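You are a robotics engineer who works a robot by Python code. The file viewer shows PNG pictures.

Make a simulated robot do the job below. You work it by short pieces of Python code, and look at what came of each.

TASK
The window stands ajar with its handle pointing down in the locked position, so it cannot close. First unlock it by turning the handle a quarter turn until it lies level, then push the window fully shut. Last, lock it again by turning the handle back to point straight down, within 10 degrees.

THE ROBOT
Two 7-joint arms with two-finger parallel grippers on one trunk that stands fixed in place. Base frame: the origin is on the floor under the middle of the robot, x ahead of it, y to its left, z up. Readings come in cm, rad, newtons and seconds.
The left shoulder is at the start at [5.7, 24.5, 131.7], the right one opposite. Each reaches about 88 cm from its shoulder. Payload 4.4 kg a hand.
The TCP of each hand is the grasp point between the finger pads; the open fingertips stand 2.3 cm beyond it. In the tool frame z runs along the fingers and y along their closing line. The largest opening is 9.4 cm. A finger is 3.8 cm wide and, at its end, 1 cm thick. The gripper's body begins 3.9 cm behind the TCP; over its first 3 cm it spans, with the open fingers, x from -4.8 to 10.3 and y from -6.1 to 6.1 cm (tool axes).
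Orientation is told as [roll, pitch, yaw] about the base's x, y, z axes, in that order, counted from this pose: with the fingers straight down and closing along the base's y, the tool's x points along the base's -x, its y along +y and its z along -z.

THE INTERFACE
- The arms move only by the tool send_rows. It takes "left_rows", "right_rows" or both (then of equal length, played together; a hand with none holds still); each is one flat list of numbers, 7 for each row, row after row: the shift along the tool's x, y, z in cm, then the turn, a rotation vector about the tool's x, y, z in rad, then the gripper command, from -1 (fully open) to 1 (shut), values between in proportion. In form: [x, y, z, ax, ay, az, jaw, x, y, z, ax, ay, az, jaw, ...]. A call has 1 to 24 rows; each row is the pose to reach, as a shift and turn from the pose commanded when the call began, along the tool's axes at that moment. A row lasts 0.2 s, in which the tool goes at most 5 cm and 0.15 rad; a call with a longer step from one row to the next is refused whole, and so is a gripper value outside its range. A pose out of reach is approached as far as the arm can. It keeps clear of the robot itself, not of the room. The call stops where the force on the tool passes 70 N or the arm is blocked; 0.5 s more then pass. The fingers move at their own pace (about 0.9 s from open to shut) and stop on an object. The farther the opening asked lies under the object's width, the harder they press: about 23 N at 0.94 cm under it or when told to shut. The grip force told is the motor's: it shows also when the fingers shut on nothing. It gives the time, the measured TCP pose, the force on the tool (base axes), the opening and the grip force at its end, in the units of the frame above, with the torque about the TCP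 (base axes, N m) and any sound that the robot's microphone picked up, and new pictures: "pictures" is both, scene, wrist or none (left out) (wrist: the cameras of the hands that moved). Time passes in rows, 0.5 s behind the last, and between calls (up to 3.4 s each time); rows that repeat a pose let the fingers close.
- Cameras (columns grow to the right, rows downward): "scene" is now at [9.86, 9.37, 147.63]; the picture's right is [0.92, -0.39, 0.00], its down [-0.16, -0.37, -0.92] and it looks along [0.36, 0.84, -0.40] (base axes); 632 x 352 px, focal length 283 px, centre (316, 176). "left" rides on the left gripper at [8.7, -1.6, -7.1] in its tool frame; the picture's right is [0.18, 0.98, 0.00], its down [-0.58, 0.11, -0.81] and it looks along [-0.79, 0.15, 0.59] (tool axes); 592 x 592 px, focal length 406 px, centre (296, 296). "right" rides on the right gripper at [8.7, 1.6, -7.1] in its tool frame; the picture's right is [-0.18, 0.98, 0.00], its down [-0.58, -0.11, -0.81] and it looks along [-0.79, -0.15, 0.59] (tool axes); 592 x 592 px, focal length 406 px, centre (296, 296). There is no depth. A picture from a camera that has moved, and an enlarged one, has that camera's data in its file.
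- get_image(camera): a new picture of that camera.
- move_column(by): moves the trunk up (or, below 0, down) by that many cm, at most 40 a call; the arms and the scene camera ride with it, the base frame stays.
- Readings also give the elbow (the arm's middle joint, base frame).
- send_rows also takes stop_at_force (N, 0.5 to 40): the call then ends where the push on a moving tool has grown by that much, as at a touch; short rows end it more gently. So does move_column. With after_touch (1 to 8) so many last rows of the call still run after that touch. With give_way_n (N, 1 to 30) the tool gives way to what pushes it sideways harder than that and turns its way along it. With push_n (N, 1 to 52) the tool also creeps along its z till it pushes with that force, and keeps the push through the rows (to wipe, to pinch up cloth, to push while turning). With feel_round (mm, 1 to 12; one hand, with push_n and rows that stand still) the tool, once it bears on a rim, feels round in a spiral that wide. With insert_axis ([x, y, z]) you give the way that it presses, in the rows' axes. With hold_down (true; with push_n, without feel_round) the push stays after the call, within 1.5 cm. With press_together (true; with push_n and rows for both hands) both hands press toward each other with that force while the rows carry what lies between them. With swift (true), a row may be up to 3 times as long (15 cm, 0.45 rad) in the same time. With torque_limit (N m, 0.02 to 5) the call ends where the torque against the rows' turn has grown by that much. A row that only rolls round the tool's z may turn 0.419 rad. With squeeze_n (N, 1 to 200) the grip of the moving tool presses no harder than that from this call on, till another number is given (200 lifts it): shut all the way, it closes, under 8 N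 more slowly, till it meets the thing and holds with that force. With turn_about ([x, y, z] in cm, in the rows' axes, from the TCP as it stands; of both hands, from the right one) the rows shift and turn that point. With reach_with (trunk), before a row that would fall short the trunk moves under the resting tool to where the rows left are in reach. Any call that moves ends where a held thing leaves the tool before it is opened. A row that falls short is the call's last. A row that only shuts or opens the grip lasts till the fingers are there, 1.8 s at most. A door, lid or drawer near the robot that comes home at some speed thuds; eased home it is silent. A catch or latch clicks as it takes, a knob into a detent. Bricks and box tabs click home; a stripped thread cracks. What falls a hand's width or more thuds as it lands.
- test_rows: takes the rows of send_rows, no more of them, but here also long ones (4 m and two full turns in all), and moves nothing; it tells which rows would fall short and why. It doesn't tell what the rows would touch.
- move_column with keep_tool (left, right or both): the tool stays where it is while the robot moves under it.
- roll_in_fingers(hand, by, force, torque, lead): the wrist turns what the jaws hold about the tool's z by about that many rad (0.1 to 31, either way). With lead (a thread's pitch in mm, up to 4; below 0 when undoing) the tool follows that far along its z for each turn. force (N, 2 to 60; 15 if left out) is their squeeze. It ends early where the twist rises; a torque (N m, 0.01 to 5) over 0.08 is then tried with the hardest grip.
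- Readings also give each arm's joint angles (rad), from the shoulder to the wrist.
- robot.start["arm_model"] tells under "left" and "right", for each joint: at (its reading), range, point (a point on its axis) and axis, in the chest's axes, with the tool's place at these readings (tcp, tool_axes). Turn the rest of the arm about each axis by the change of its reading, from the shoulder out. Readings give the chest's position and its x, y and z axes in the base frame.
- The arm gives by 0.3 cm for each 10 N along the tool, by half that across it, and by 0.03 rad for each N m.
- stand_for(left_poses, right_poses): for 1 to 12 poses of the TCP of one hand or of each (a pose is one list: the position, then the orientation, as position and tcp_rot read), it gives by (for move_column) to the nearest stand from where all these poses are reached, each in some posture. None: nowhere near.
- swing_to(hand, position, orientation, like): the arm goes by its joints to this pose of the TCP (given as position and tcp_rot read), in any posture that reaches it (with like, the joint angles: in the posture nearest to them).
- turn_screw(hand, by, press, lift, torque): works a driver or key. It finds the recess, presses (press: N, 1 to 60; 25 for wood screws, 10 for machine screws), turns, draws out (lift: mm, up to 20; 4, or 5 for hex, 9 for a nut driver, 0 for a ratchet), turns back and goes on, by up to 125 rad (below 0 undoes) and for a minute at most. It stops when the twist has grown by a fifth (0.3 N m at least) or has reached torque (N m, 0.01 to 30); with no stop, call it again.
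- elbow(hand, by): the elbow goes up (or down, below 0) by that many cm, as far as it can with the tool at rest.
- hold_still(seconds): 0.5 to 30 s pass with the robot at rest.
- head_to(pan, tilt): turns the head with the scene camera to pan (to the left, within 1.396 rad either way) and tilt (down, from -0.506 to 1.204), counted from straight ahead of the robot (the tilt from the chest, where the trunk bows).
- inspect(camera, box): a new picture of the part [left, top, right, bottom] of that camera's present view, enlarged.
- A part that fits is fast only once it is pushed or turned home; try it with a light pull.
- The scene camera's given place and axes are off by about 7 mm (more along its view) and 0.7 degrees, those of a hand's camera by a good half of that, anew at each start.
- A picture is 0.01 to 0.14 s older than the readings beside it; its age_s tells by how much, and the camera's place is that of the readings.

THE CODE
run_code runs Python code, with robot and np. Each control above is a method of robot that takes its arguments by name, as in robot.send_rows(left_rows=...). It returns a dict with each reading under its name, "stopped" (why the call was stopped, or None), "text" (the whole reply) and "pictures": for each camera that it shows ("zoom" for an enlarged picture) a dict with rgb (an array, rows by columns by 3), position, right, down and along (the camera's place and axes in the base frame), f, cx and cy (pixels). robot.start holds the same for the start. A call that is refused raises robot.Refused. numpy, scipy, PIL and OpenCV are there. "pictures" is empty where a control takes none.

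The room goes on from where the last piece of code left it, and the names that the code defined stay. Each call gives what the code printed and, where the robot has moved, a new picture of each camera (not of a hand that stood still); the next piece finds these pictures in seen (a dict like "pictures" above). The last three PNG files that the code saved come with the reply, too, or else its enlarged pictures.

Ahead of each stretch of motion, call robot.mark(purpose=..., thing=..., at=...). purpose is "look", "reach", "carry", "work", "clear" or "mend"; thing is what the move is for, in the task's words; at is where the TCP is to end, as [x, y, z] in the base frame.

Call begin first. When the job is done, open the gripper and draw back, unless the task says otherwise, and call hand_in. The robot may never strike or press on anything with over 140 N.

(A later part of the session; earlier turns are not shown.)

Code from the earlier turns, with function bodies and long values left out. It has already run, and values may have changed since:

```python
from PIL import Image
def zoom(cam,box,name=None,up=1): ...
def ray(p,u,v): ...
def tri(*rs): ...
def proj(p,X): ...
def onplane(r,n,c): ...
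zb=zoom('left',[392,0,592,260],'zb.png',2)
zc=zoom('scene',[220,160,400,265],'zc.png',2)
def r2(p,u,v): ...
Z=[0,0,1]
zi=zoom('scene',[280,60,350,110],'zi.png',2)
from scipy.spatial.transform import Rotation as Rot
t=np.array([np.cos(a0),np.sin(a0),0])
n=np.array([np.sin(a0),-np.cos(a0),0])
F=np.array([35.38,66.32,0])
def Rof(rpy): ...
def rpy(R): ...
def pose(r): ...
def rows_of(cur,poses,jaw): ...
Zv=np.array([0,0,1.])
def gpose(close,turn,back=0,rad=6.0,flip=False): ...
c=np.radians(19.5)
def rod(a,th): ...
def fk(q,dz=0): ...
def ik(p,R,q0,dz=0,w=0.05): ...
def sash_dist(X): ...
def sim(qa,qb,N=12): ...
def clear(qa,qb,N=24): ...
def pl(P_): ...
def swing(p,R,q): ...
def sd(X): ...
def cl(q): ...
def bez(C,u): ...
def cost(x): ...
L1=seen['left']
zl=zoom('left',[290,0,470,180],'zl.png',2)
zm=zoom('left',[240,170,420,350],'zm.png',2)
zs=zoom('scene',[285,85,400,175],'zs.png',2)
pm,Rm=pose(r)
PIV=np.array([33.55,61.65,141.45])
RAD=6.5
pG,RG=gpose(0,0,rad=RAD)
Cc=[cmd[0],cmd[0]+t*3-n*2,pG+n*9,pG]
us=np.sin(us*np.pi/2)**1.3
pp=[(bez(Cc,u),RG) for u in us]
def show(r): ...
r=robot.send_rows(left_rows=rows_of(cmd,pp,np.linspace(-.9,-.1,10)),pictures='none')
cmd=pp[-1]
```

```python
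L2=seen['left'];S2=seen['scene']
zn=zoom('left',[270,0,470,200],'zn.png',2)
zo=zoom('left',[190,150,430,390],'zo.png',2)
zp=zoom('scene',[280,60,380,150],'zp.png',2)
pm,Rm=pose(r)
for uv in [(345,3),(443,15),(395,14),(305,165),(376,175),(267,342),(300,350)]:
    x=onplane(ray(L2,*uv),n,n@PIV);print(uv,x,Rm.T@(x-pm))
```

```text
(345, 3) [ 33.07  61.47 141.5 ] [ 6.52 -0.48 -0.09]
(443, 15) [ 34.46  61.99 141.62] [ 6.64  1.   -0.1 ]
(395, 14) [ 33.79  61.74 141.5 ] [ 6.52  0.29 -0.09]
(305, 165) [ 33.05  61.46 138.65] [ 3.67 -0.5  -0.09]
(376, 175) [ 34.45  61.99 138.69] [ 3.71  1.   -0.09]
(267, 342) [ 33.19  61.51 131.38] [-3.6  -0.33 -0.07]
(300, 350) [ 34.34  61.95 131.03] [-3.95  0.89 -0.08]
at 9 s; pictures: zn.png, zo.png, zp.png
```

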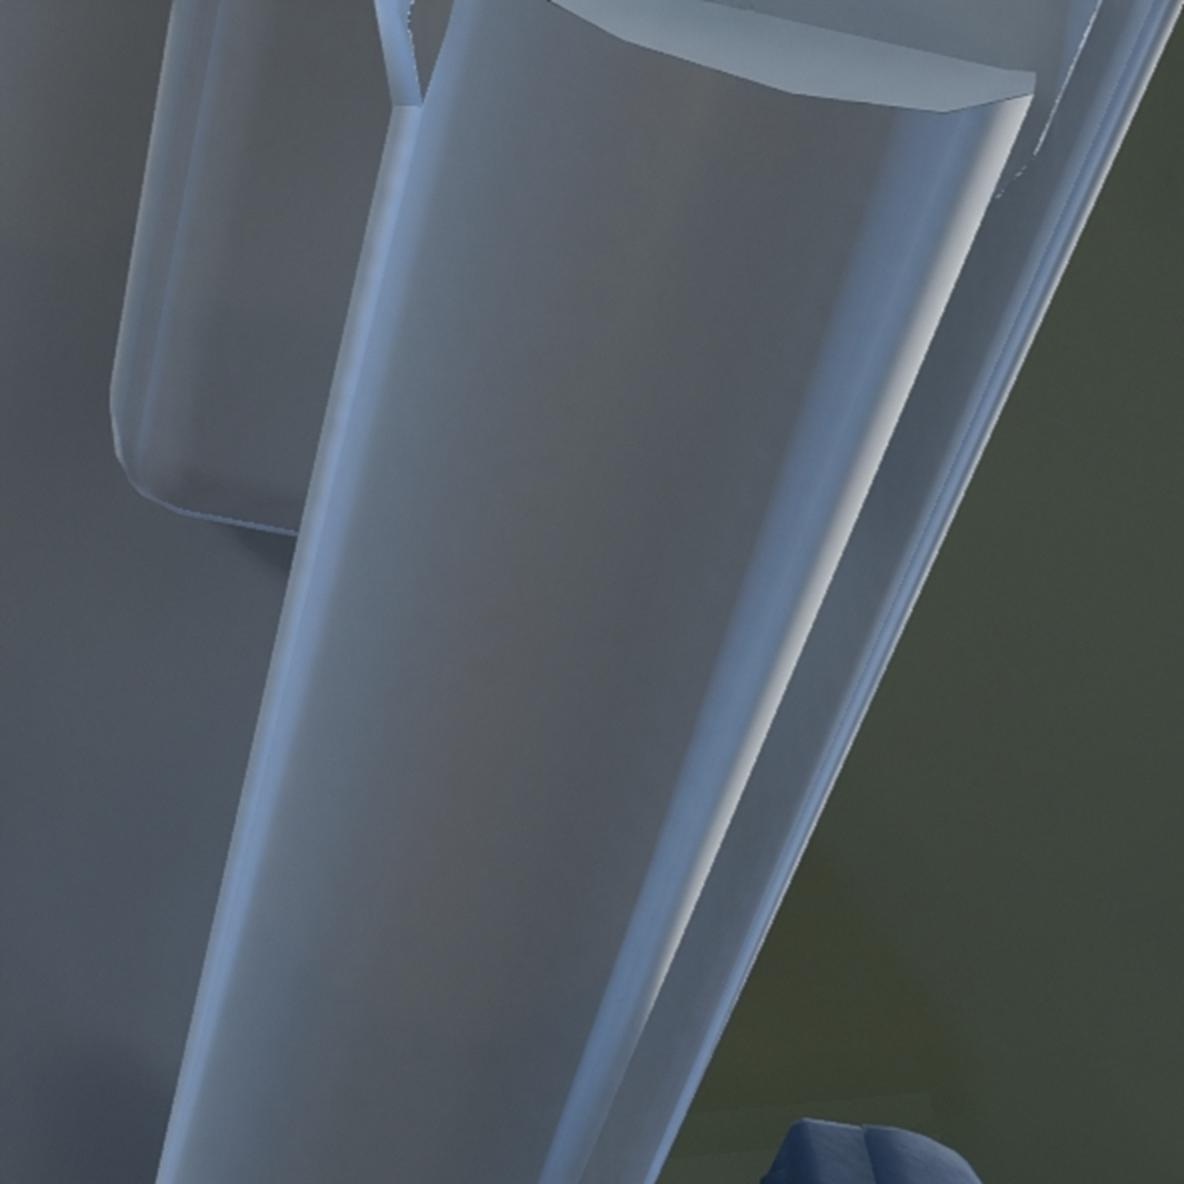

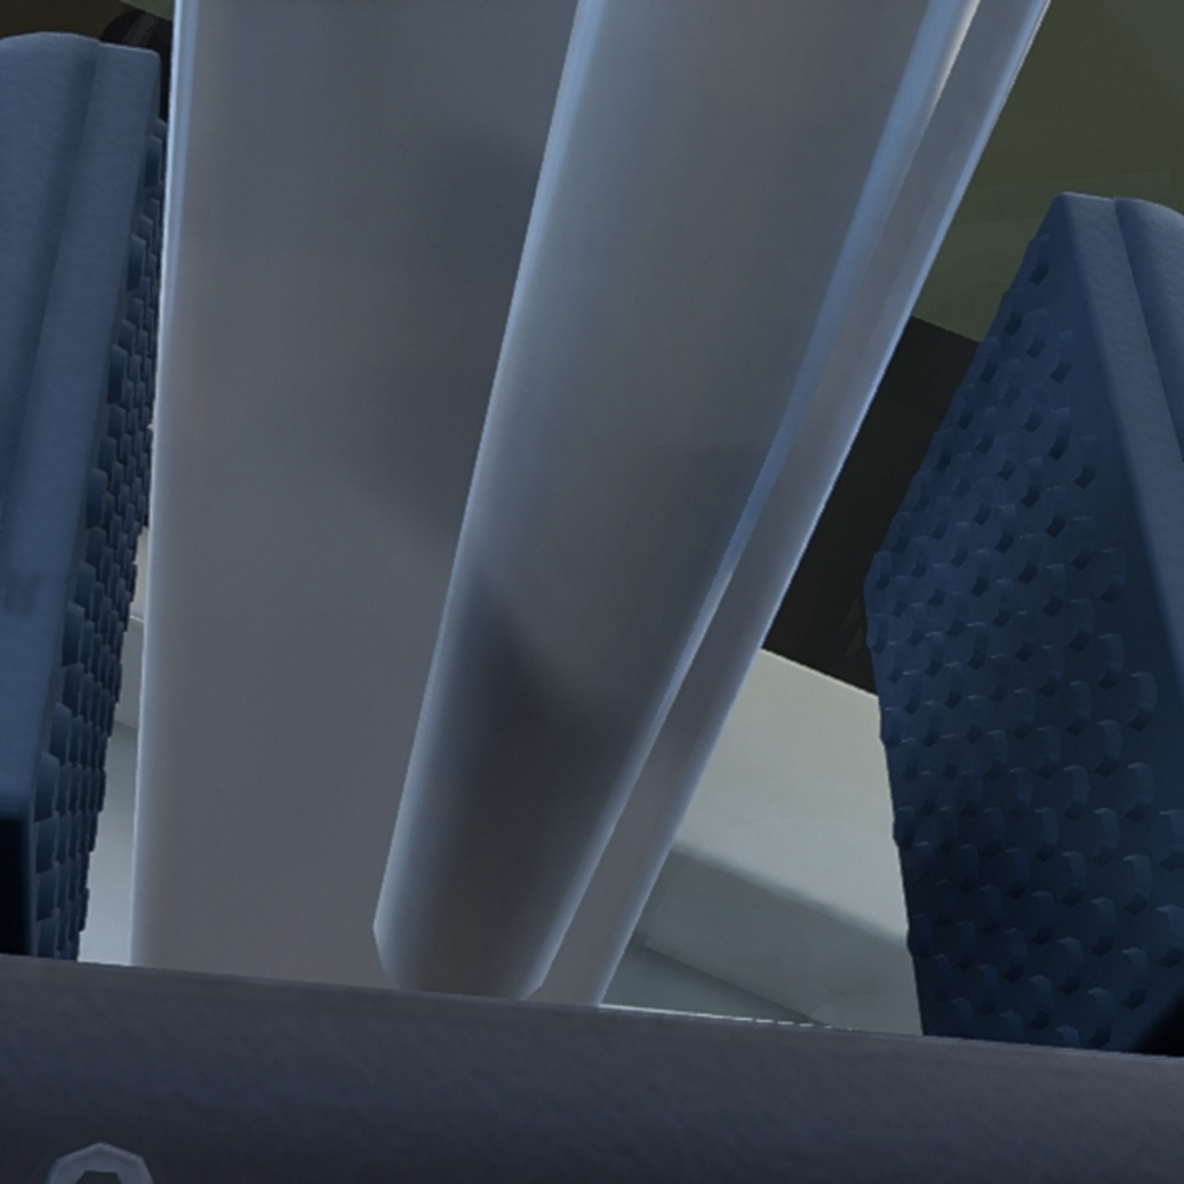

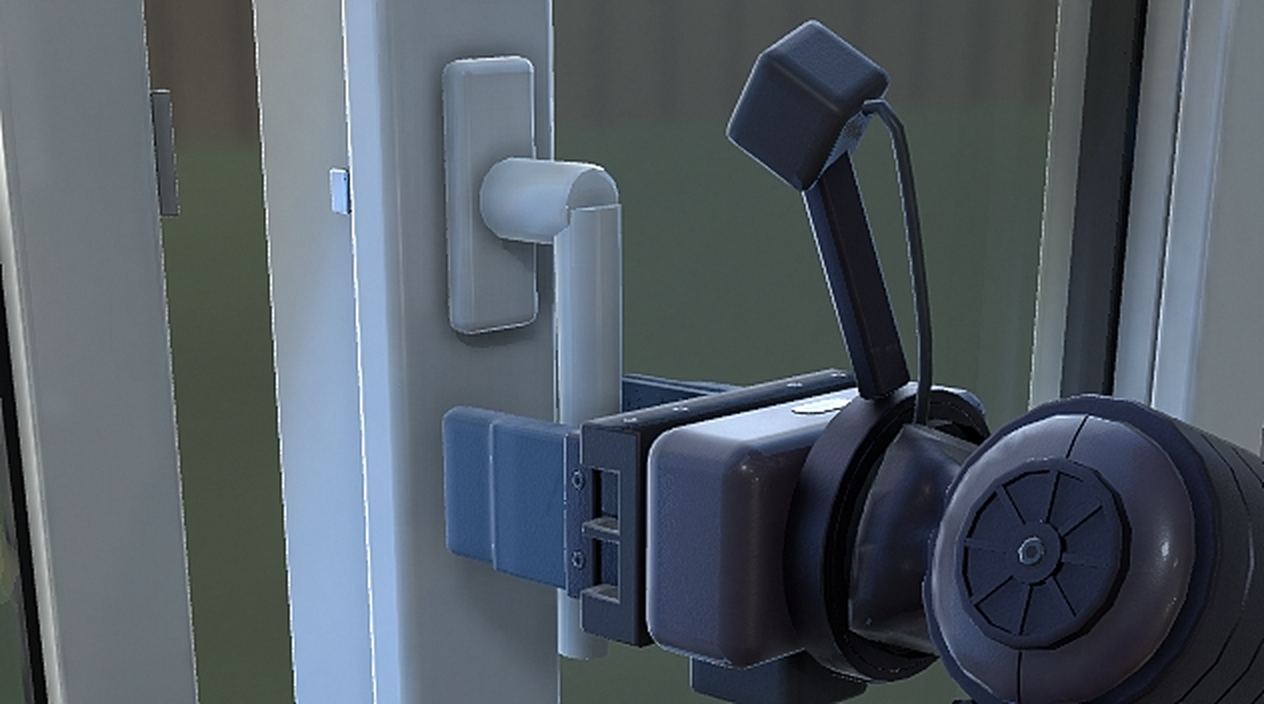

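```python
def tl(x): return Rm.T@(x-pm)
for nm,a,b in [('tip left',(zl,418,956),(zo,374,930)),('tip right',(zl,557,1005),(zo,545,985)),('top',(zp,596,207),(zn,790,80)),('plate',(zp,465,333),(zn,150,500))]:
    x,e=tri(r2(*a),r2(*b));print(nm,x,tl(x),e)
for d in (0,.5,1,1.5):
    print(d,[tl(onplane(r2(z_,u,v),n,n@PIV-d))[:2] for z_,u,v in [(zo,580,0),(zo,981,0),(zo,440,630),(zo,700,650),(zo,374,930),(zo,545,985)]])
    print('  ',[tl(onplane(r2(zl,u,v),n,n@PIV-d))[:2] for u,v in [(735,0),(981,0),(418,956),(557,1005)]])
print([tl(onplane(r2(zo,u,v),n,n@pm-2.3))[:2] for u,v in [(160,52),(1060,192),(865,585)]])
for v,uv in [((1.9,-3.6,2.3),(444,412)),((-1.9,-3.6,2.3),(446,552))]:
    print(proj(zp,pm+Rm@np.array(v))*2,uv,zp['f']*2)
```

```text
tip left [ 32.82  62.78 129.39] [-5.59 -0.23  1.24] [0.047215267829270206, 0.0472152678292845]
tip right [ 34.28  62.97 129.33] [-5.64  1.2   0.9 ] [0.04759625295689748, 0.04759625295689217]
top [ 33.92  61.81 141.46] [ 6.48  0.44 -0.08] [0.06885809913322348, 0.06885809913323043]
plate [ 31.59  65.09 138.11] [ 3.14 -0.58  3.82] [0.1742414883668513, 0.17424148836684766]
0 [array([ 4.02, -0.52]), array([4.31, 1.04]), array([-0.03, -0.46]), array([0.07, 1.01]), array([-3.37, -0.4 ]), array([-3.92,  0.9 ])]
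   [array([ 2.97, -0.74]), array([3.3 , 0.97]), array([-4.76, -0.65]), array([-5.02,  0.81])]
0.5 [array([ 3.69, -0.44]), array([4.01, 1.23]), array([-0.64, -0.38]), array([-0.54,  1.2 ]), array([-4.23, -0.32]), array([-4.82,  1.08])]
   [array([ 2.84, -0.6 ]), array([3.17, 1.15]), array([-5.07, -0.5 ]), array([-5.33,  0.99])]
1 [array([ 3.36, -0.36]), array([3.7 , 1.42]), array([-1.26, -0.29]), array([-1.15,  1.38]), array([-5.09, -0.23]), array([-5.71,  1.26])]
   [array([ 2.7 , -0.46]), array([3.05, 1.32]), array([-5.38, -0.36]), array([-5.65,  1.16])]
1.5 [array([ 3.03, -0.28]), array([3.39, 1.61]), array([-1.88, -0.21]), array([-1.76,  1.57]), array([-5.94, -0.15]), array([-6.61,  1.44])]
   [array([ 2.56, -0.32]), array([2.92, 1.5 ]), array([-5.69, -0.22]), array([-5.96,  1.34])]
[array([ 1.71, -2.33]), array([1.73, 2.86]), array([-1.87,  2.88])]
[414.13 397.13] (444, 412) 2210.8
[416.97 544.2 ] (446, 552) 2210.8
at 9 s; pictures: none, as the robot has not moved
```

```python
PIV=PIV+t*.17-n*.55+Zv*.1;RAD=6.6
pG,RG=gpose(0,0,rad=RAD)
robot.mark(purpose='reach',thing='window handle',at=[float(x) for x in pG])
r=robot.send_rows(left_rows=rows_of(cmd,[(pG,RG)]*2,[.3,1]),pictures='none');show(r);cmd=(pG,RG)
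```

```text
{'stopped': None, 'clock': 10.1, 'left_position': [33.51, 62.31, 134.97], 'left_tcp_rot': [-0.751, 1.569, -1.958], 'left_wrist_force': [0.7, -0.6, 0.3], 'left_wrist_torque': [0.04, 0.0, -0.04], 'left_finger_gap': 1.67, 'left_gripper_force': 22.6, 'left_joint angles': [0.504, 0.415, 0.644, 2.14, 1.813, 1.524, 0.358], 'left_elbow': [25.81, 39.37, 104.2], "left joints allow a turn about the tool's z of": [3.491, -2.618]} ["left joints allow a turn about the tool's z of: [3.491, -2.618]"]
at 10 s; pictures: scene, left
```

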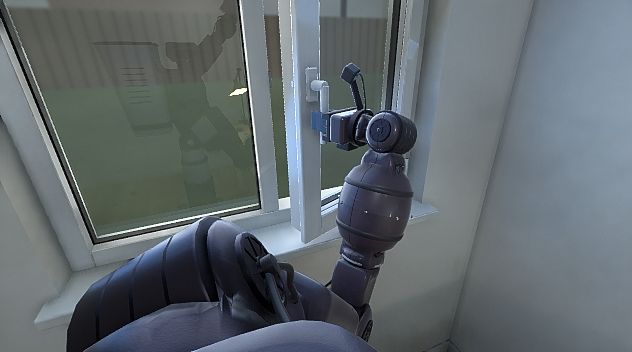

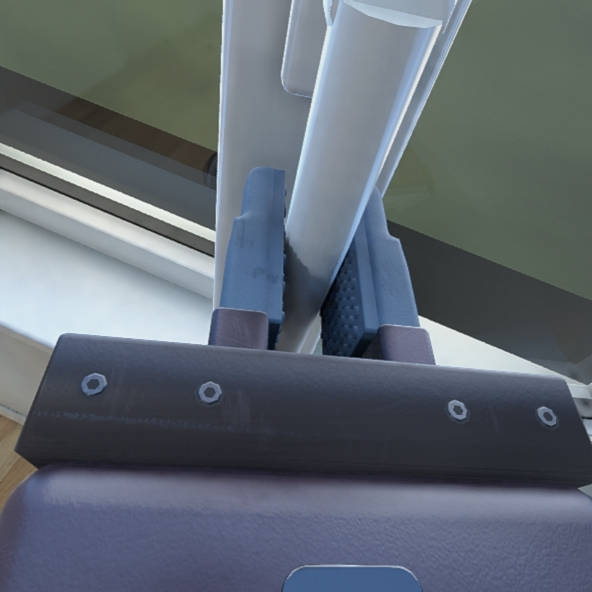

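```python
pp=[gpose(0,a,rad=RAD) for a in np.linspace(0,np.pi/2,17)[1:]]
robot.mark(purpose='work',thing='window handle',at=[float(x) for x in pp[-1][0]])
r=robot.send_rows(left_rows=rows_of(cmd,pp,1),stop_at_force=25,pictures='none');show(r)
if r['stopped'] is None: cmd=pp[-1]
print(pp[-1][0],pose(r)[1])
zp=zoom('scene',[260,45,380,145],'zp.png',2)
```

```text
{'stopped': "stopped in row 3 (left hand): the force on the tool changed by as much as was asked; the commanded pose now lies on the row's line, as far along as the tool got", 'clock': 11.4, 'left_position': [33.98, 62.4, 135.05], 'left_tcp_rot': [1.574, 1.47, 0.375], 'left_wrist_force': [2.1, -0.6, 2.5], 'left_wrist_torque': [-0.38, 0.9, -0.03], 'left_finger_gap': 1.76, 'left_gripper_force': 23.0, 'left_joint angles': [0.524, 0.403, 0.653, 2.119, 1.791, 1.503, 0.466], 'left_elbow': [26.59, 39.05, 103.84], "left joints allow a turn about the tool's z of": [3.665, -2.443]} ["left joints allow a turn about the tool's z of: [3.665, -2.443]", "stopped in row 3 (left hand): the force on the tool changed by as much as was asked; the commanded pose now lies on the row's line, as far along as the tool got"]
[ 39.69  64.55 141.55] [[-0.09  0.93 -0.36]
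 [-0.04  0.36  0.93]
 [ 0.99  0.1   0.  ]]
at 11 s; pictures: scene, left, zp.png
```

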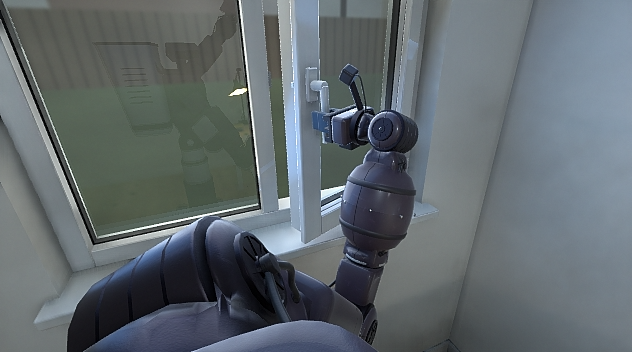

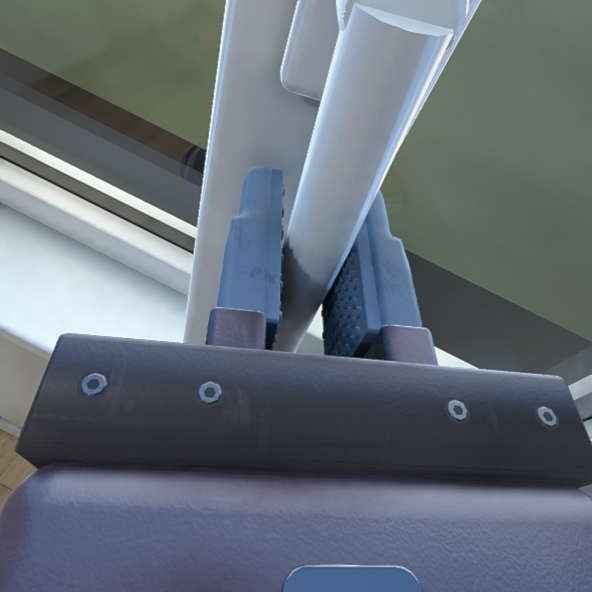

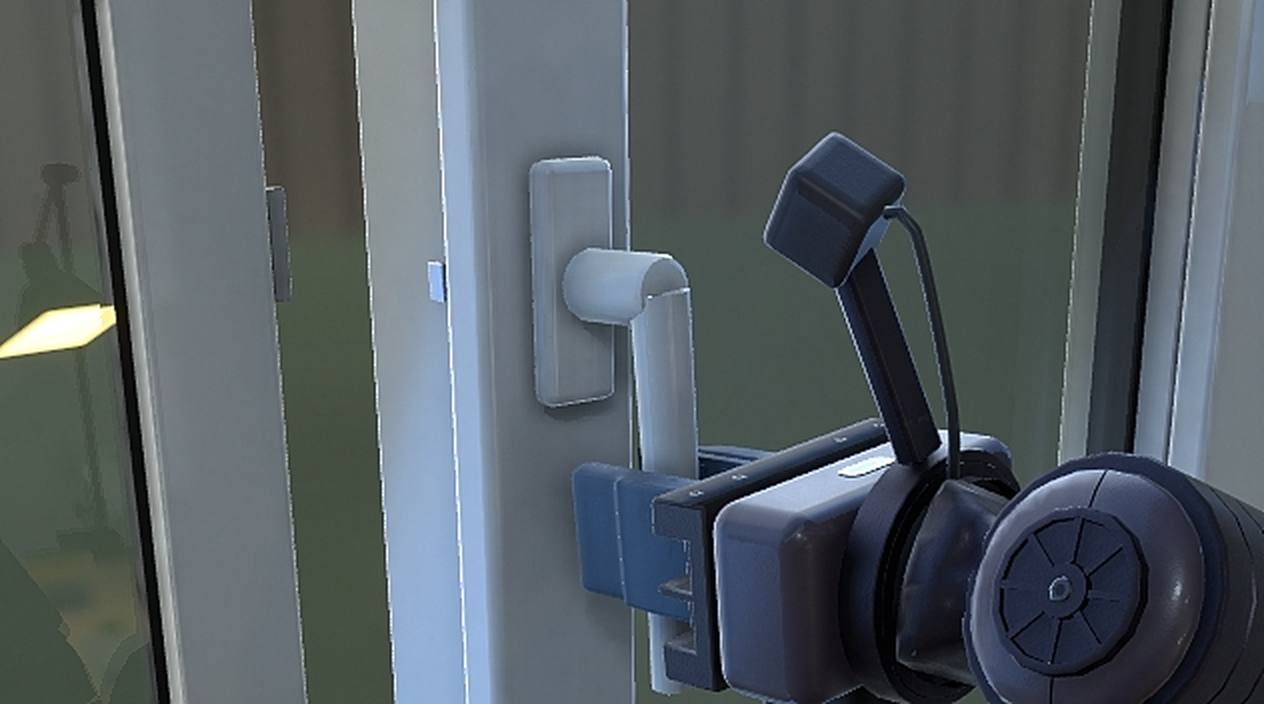

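```python
zi2=zoom('scene',[280,60,350,110])
def crop(z,b,k): 
    im=Image.fromarray(z['rgb']).crop(b);return im.resize((im.width*k,im.height*k),Image.BICUBIC)
A=crop(zi,(135,140,185,205),10);B=crop(zi2,(135,140,185,205),10)
W=Image.new('RGB',(1000,650));W.paste(A,(0,0));W.paste(B,(500,0));W.save('cmp.png')
W=Image.new('RGB',(1264,352));W.paste(Image.fromarray(zi['rgb']),(0,0));W.paste(Image.fromarray(zi2['rgb']),(632,0));W.save('cmp2.png')
for z_ in (zi,zi2): print(z_['rgb'][165:180,140:175].mean((0,2)).round().astype(int))
```

```text
[149 149 150 151 151 151 151 151 151 149 167 200 199 191 195 196 197 198
 199 199 197 197 196 157 144 118  47  79 215 221 191 178 174 175 178]
[151 151 151 152 152 153 147 158 191 196 190 191 194 194 194 195 195 193
 194 196 174 132 102  80  45 121 216 225 179 174 175 177 178 180 180]
at 11 s; pictures: cmp.png, cmp2.png
```

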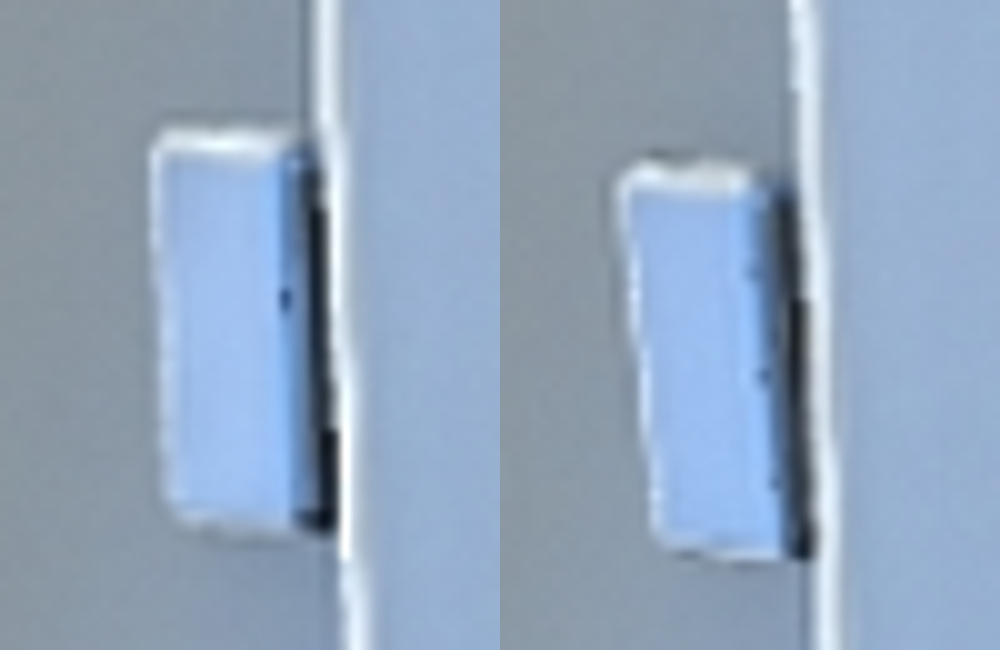

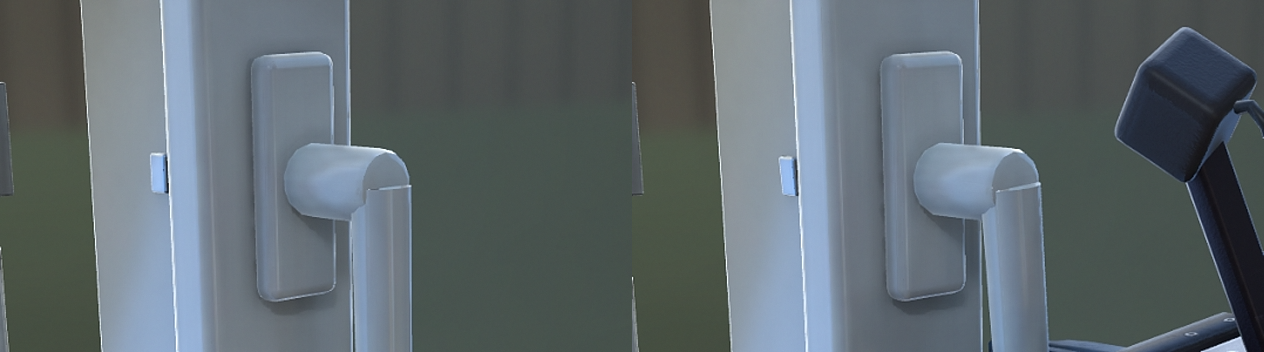

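```python
def ang(R,close=0):
    R=Rot.from_rotvec(Zv*close).as_matrix()@R
    return float(np.arctan2(-R[:,0]@t,R[2,0]))
pm,Rm=pose(r);print(ang(Rm))
cur_=(pm+np.array([.03,-.06,-.02]),rod(n,.02)@Rm)
pp=[gpose(0,a,rad=RAD) for a in np.r_[.04,0,-.04,-.09,np.linspace(-.16,-np.pi/2+.03,14)]]
print(robot.test_rows(left_rows=rows_of(cur_,pp+[gpose(c,-1.57,rad=RAD),gpose(c,-.8,rad=RAD),gpose(c,0,rad=RAD)],1))['text'])
robot.mark(purpose='work',thing='window handle',at=[float(x) for x in pp[-1][0]])
r=robot.send_rows(left_rows=rows_of(cur_,pp,1),stop_at_force=16,pictures='none');show(r)
print(pp[-1][0],ang(pose(r)[1]))
zp=zoom('scene',[260,45,380,145],'zp.png',2)
```

```text
0.10078435933134756
every row is in reach
{'stopped': "stopped in row 4 (left hand): the force on the tool changed by as much as was asked; the commanded pose now lies on the row's line, as far along as the tool got", 'clock': 12.7, 'left_position': [33.85, 62.5, 135.04], 'left_tcp_rot': [1.668, 1.512, 0.449], 'left_wrist_force': [5.1, 2.2, 0.4], 'left_wrist_torque': [0.25, -0.55, 0.09], 'left_finger_gap': 1.67, 'left_gripper_force': 22.9, 'left_joint angles': [0.517, 0.401, 0.658, 2.136, 1.815, 1.489, 0.415], 'left_elbow': [26.55, 38.94, 104.03], "left joints allow a turn about the tool's z of": [3.491, -2.618]} ["left joints allow a turn about the tool's z of: [3.491, -2.618]", "stopped in row 4 (left hand): the force on the tool changed by as much as was asked; the commanded pose now lies on the row's line, as far along as the tool got"]
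[ 27.34  59.9  141.35] 0.05856173433903323
at 13 s; pictures: scene, left, zp.png
```

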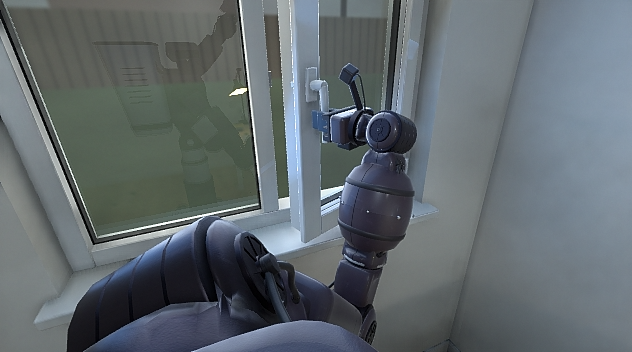

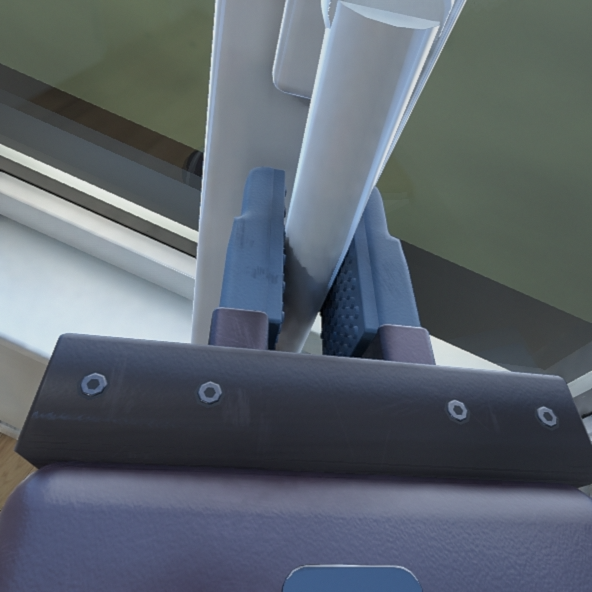

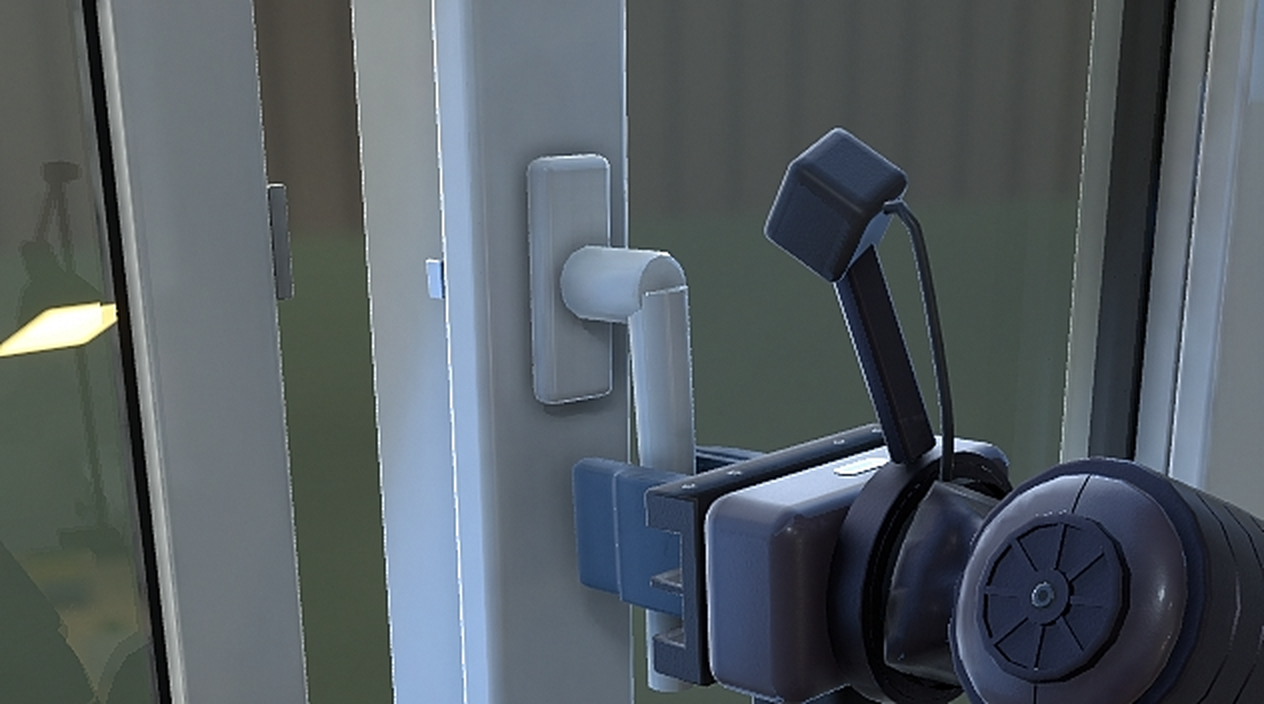

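```python
def est_cmd(r):
    pm,Rm=pose(r);f=Rm.T@np.array(r['left_wrist_force']);tq=np.array(r['left_wrist_torque'])
    return pm-Rm@(f*np.array([.015,.015,.03])),Rot.from_rotvec(-.03*tq).as_matrix()@Rm
cur_=est_cmd(r)
pp=[gpose(0,a,rad=RAD) for a in np.r_[.09,.15,np.linspace(.22,np.pi/2,16)]]
robot.mark(purpose='work',thing='window handle',at=[float(x) for x in pp[-1][0]])
r=robot.send_rows(left_rows=rows_of(cur_,pp,1),stop_at_force=40,pictures='none');show(r)
if r['stopped'] is None: cmd=pp[-1]
print(pp[-1][0],ang(pose(r)[1]))
zp=zoom('scene',[260,45,380,145],'zp.png',2)
```

```text
{'stopped': None, 'clock': 17.4, 'left_position': [39.52, 64.74, 140.58], 'left_tcp_rot': [1.557, 0.04, 0.366], 'left_wrist_force': [-6.1, -4.3, -26.6], 'left_wrist_torque': [-0.41, 0.84, -0.07], 'left_finger_gap': 2.24, 'left_gripper_force': 23.3, 'left_joint angles': [0.771, 0.421, 0.689, 1.906, 1.703, 1.395, 1.885], 'left_elbow': [34.17, 38.03, 110.15], "left joints allow a turn about the tool's z of": [5.061, -1.047]} ["left joints allow a turn about the tool's z of: [5.061, -1.047]"]
[ 39.69  64.55 141.55] 1.5307954924771168
at 17 s; pictures: scene, left, zp.png
```

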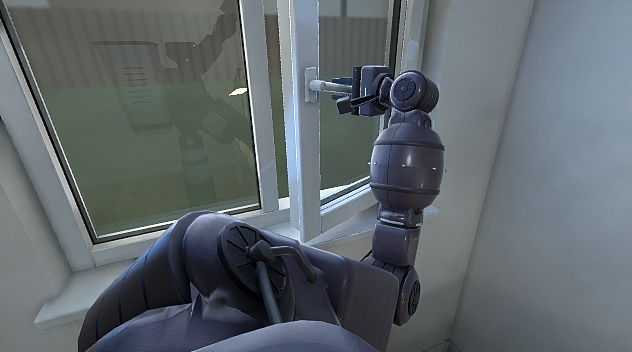

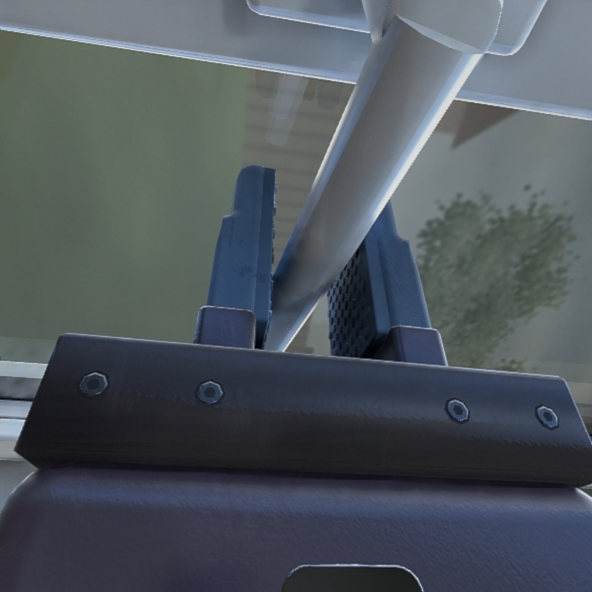

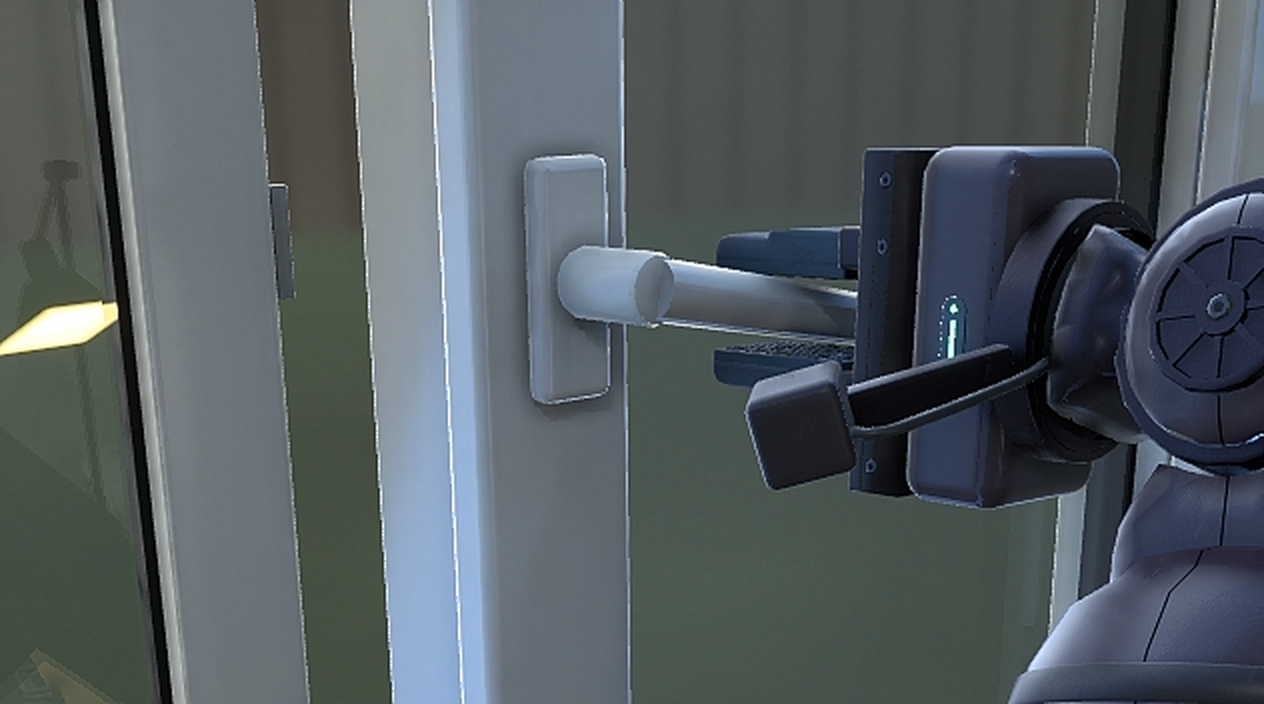

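```python
L3=seen['left']
def lev_ang(p,pts,nn,cc,tt,half=False):
    X=[onplane((r2 if half else ray)(p,*uv),nn,cc) for uv in pts]
    d=X[1]-X[0];return round(float(np.degrees(np.arctan2(d@tt,-d[2]))),1),X
print(lev_ang(zp,[(672,259),(855,293)],n,n@PIV,t,True))
print(lev_ang(zp,[(665,322),(855,344)],n,n@PIV,t,True))
print(lev_ang(L3,[(374,45),(275,275)],n,n@PIV-.3,t))
print(lev_ang(L3,[(482,55),(283,351)],n,n@PIV-.3,t))
```

```text
(79.3, [array([ 34.29,  62.52, 142.15]), array([ 41.79,  65.34, 140.64])])
(80.7, [array([ 34.06,  62.43, 140.47]), array([ 41.91,  65.38, 139.11])])
(80.8, [array([ 33.91,  62.69, 140.99]), array([ 39.59,  64.83, 140.01])])
(78.9, [array([ 33.8 ,  62.65, 142.79]), array([ 43.56,  66.32, 140.74])])
at 17 s; pictures: none, as the robot has not moved
```

```python
pp=[gpose(0,np.pi/2+a,rad=RAD) for a in (.07,.13,.175)]
robot.mark(purpose='work',thing='window handle',at=[float(x) for x in pp[-1][0]])
r=robot.send_rows(left_rows=rows_of(cmd,pp,1),stop_at_force=15,pictures='wrist');show(r)
if r['stopped'] is None: cmd=pp[-1]
print(pp[-1][0],ang(pose(r)[1]))
zp=zoom('scene',[260,45,380,145],'zp.png',2)
```

```text
{'stopped': "stopped in row 3 (left hand): the force on the tool changed by as much as was asked; the commanded pose now lies on the row's line, as far along as the tool got", 'clock': 19.0, 'left_position': [39.68, 64.79, 141.75], 'left_tcp_rot': [1.558, -0.104, 0.368], 'left_wrist_force': [-2.0, -2.0, -21.8], 'left_wrist_torque': [-0.33, 0.76, -0.05], 'left_finger_gap': 2.07, 'left_gripper_force': 22.9, 'left_joint angles': [0.799, 0.435, 0.688, 1.894, 1.702, 1.391, 2.011], 'left_elbow': [34.55, 38.06, 111.1], "left joints allow a turn about the tool's z of": [5.236, -0.873]} ["left joints allow a turn about the tool's z of: [5.236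, -0.873]", "stopped in row 3 (left hand): the force on the tool changed by as much as was asked; the commanded pose now lies on the row's line, as far along as the tool got"]
[ 39.6   64.51 142.7 ] 1.6748000237481937
at 19 s; pictures: scene, left, zp.png
```

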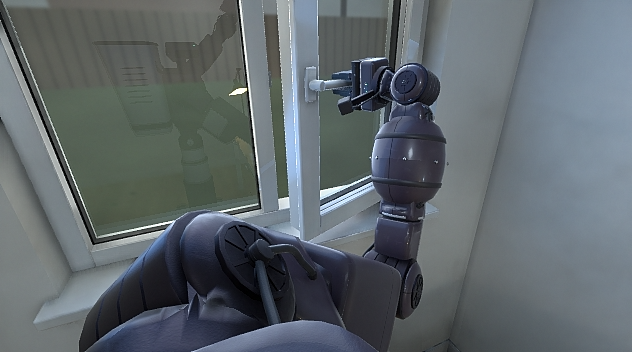

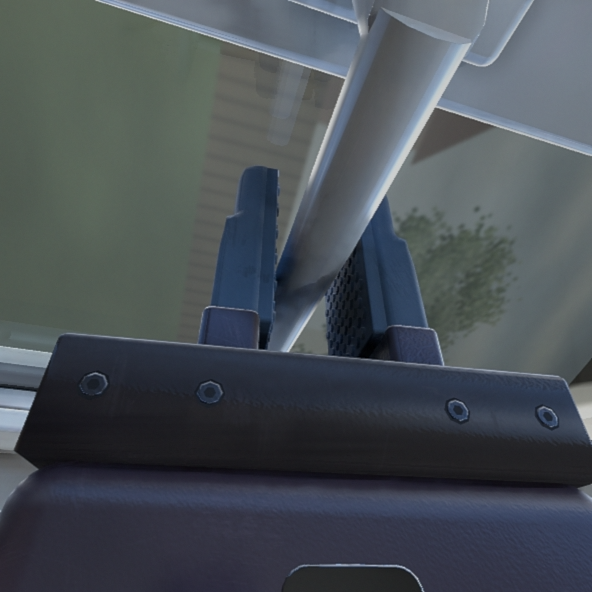

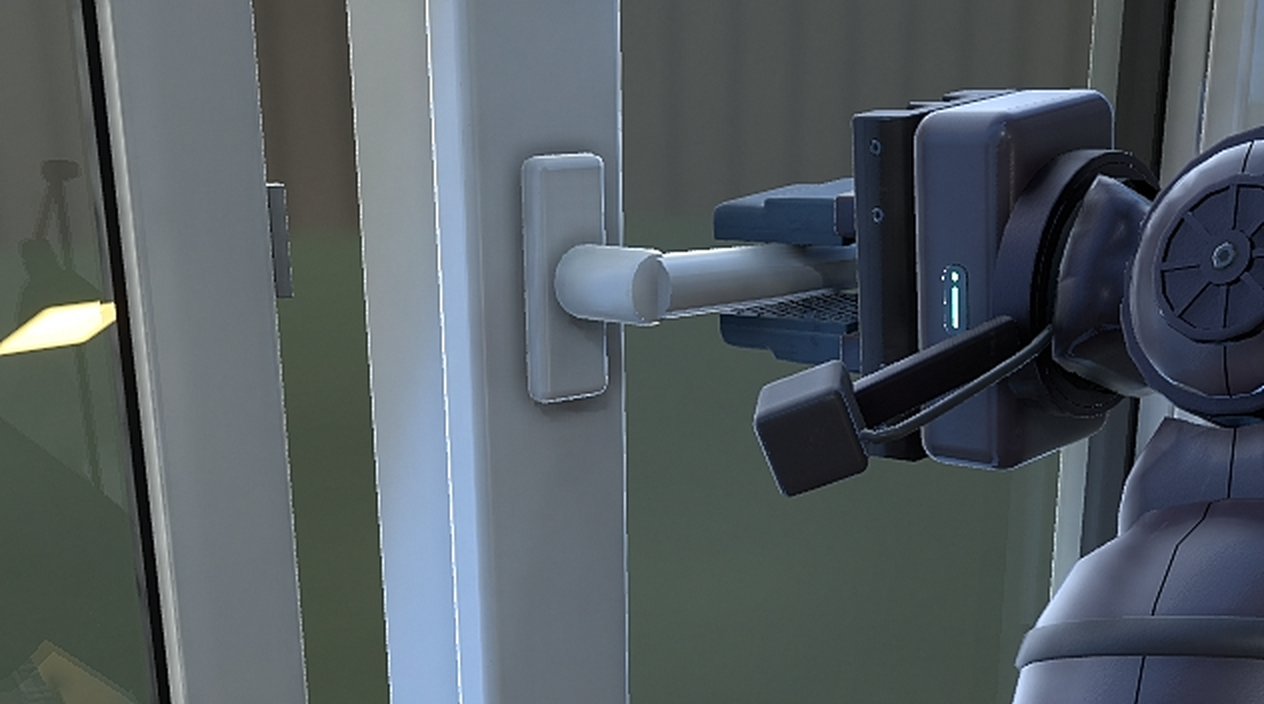

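```python
L3=seen['left']
aa=[lev_ang(zp,[(670,254),(790,244)],n,n@PIV,t,True)[0],lev_ang(zp,[(668,316),(850,289)],n,n@PIV,t,True)[0],lev_ang(L3,[(362,38),(277,270)],n,n@PIV-.3,t)[0],lev_ang(L3,[(471,44),(289,351)],n,n@PIV-.3,t)[0]]
print(aa)
pm,Rm=pose(r)
# lag of the last unstopped move: 0.97 cm and 0.04 rad at 26.6 N
cur_=(pm+np.array([.08,-.13,.78]),rod(n,.035)@gpose(0,ang(Rm))[1])
H=np.array([72.8,80.4,0])
if abs(np.mean(aa)-90)<4:
    pp=[gpose(np.radians(a),np.pi/2+b,rad=RAD) for a,b in zip([.8,2,4,6.2,8.4,10.6,12.6,14.2,15.3,16],[.08,.03]+[.015]*8)]
    robot.mark(purpose='work',thing='window',at=[float(x) for x in gpose(c,np.pi/2,rad=RAD)[0]])
    r=robot.send_rows(left_rows=rows_of(cur_,pp,1),pictures='none');show(r);cmd=pp[-1]
    print(cmd[0],ang(pose(r)[1],np.radians(16)),Rot.from_matrix(pose(r)[1]@cmd[1].T).as_rotvec()*100)
    zp=zoom('scene',[230,45,350,145],'zp.png',2)
```

```text
[89.6, 91.0, 91.1, 89.6]
{'stopped': None, 'clock': 21.4, 'left_position': [36.6, 74.03, 141.72], 'left_tcp_rot': [1.577, 0.0, 0.077], 'left_wrist_force': [3.9, 0.5, 3.9], 'left_wrist_torque': [0.04, 0.25, -0.21], 'left_finger_gap': 1.67, 'left_gripper_force': 23.0, 'left_joint angles': [0.707, 0.56, 0.887, 1.909, 2.217, 1.204, 1.742], 'left_elbow': [31.29, 43.26, 111.18], "left joints allow a turn about the tool's z of": [5.585, -2.793]} ["left joints allow a turn about the tool's z of: [5.585, -2.793]"]
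[ 36.61  74.29 141.65] 1.5707963267948966 [ 0.5   1.54 -0.32]
at 21 s; pictures: scene, left, zp.png
```

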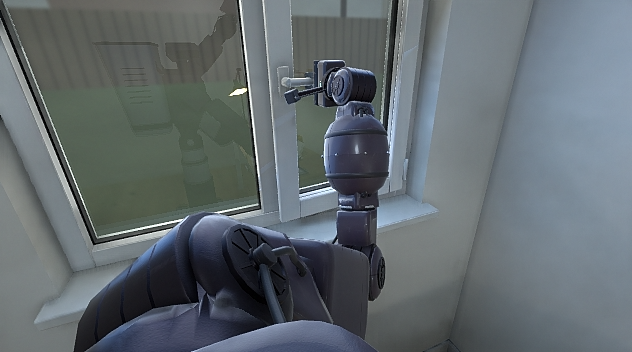

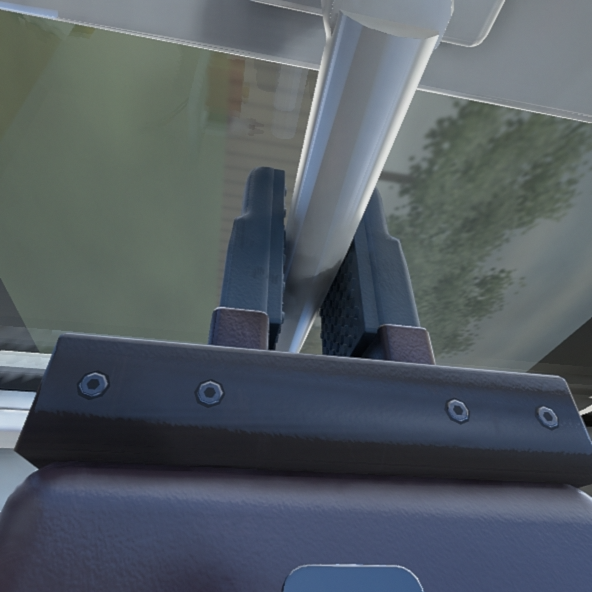

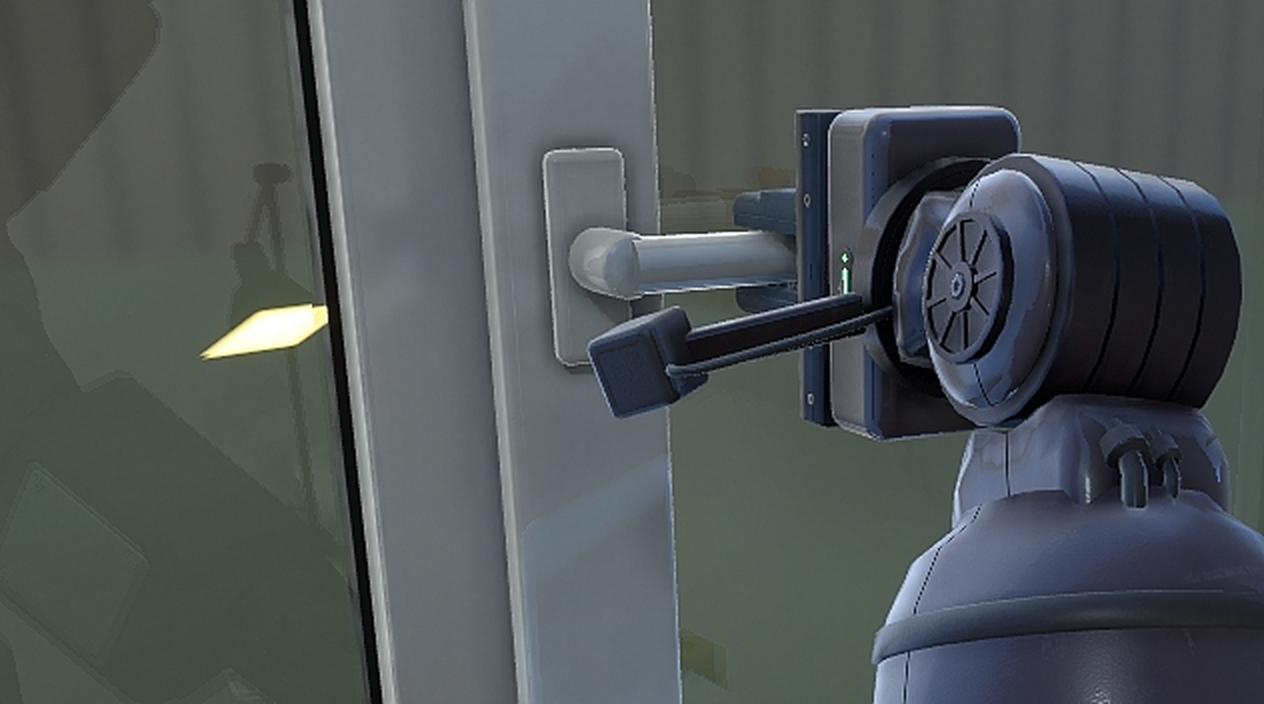

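```python
cs=np.r_[16.6,17.2,17.8,18.3,np.arange(18.7,22.5,.3)]
pp=[gpose(np.radians(a),np.pi/2+.015,rad=RAD) for a in cs]
robot.mark(purpose='work',thing='window',at=[float(x) for x in gpose(c,np.pi/2,rad=RAD)[0]])
r=robot.send_rows(left_rows=rows_of(cmd,pp,1),stop_at_force=22,pictures='none');show(r);print(cs)
zp=zoom('scene',[230,45,350,145],'zp.png',2)
zq=zoom('scene',[240,175,340,235],'zq.png',2)
```

```text
{'stopped': "stopped in row 17 (left hand): the force on the tool changed by as much as was asked; the commanded pose now lies on the row's line, as far along as the tool got", 'clock': 25.6, 'left_position': [36.1, 76.96, 141.82], 'left_tcp_rot': [1.572, -0.002, -0.02], 'left_wrist_force': [-1.0, -9.9, -17.1], 'left_wrist_torque': [-0.08, 0.04, -0.01], 'left_finger_gap': 1.67, 'left_gripper_force': 22.6, 'left_joint angles': [0.691, 0.607, 0.949, 1.878, 2.388, 1.161, 1.674], 'left_elbow': [30.06, 45.0, 111.25], "left joints allow a turn about the tool's z of": [5.411, -2.793]} ["left joints allow a turn about the tool's z of: [5.411, -2.793]", "stopped in row 17 (left hand): the force on the tool changed by as much as was asked; the commanded pose now lies on the row's line, as far along as the tool got"]
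[16.6 17.2 17.8 18.3 18.7 19.  19.3 19.6 19.9 20.2 20.5 20.8 21.1 21.4
 21.7 22.  22.3]
at 26 s; pictures: scene, left, zp.png, zq.png
```

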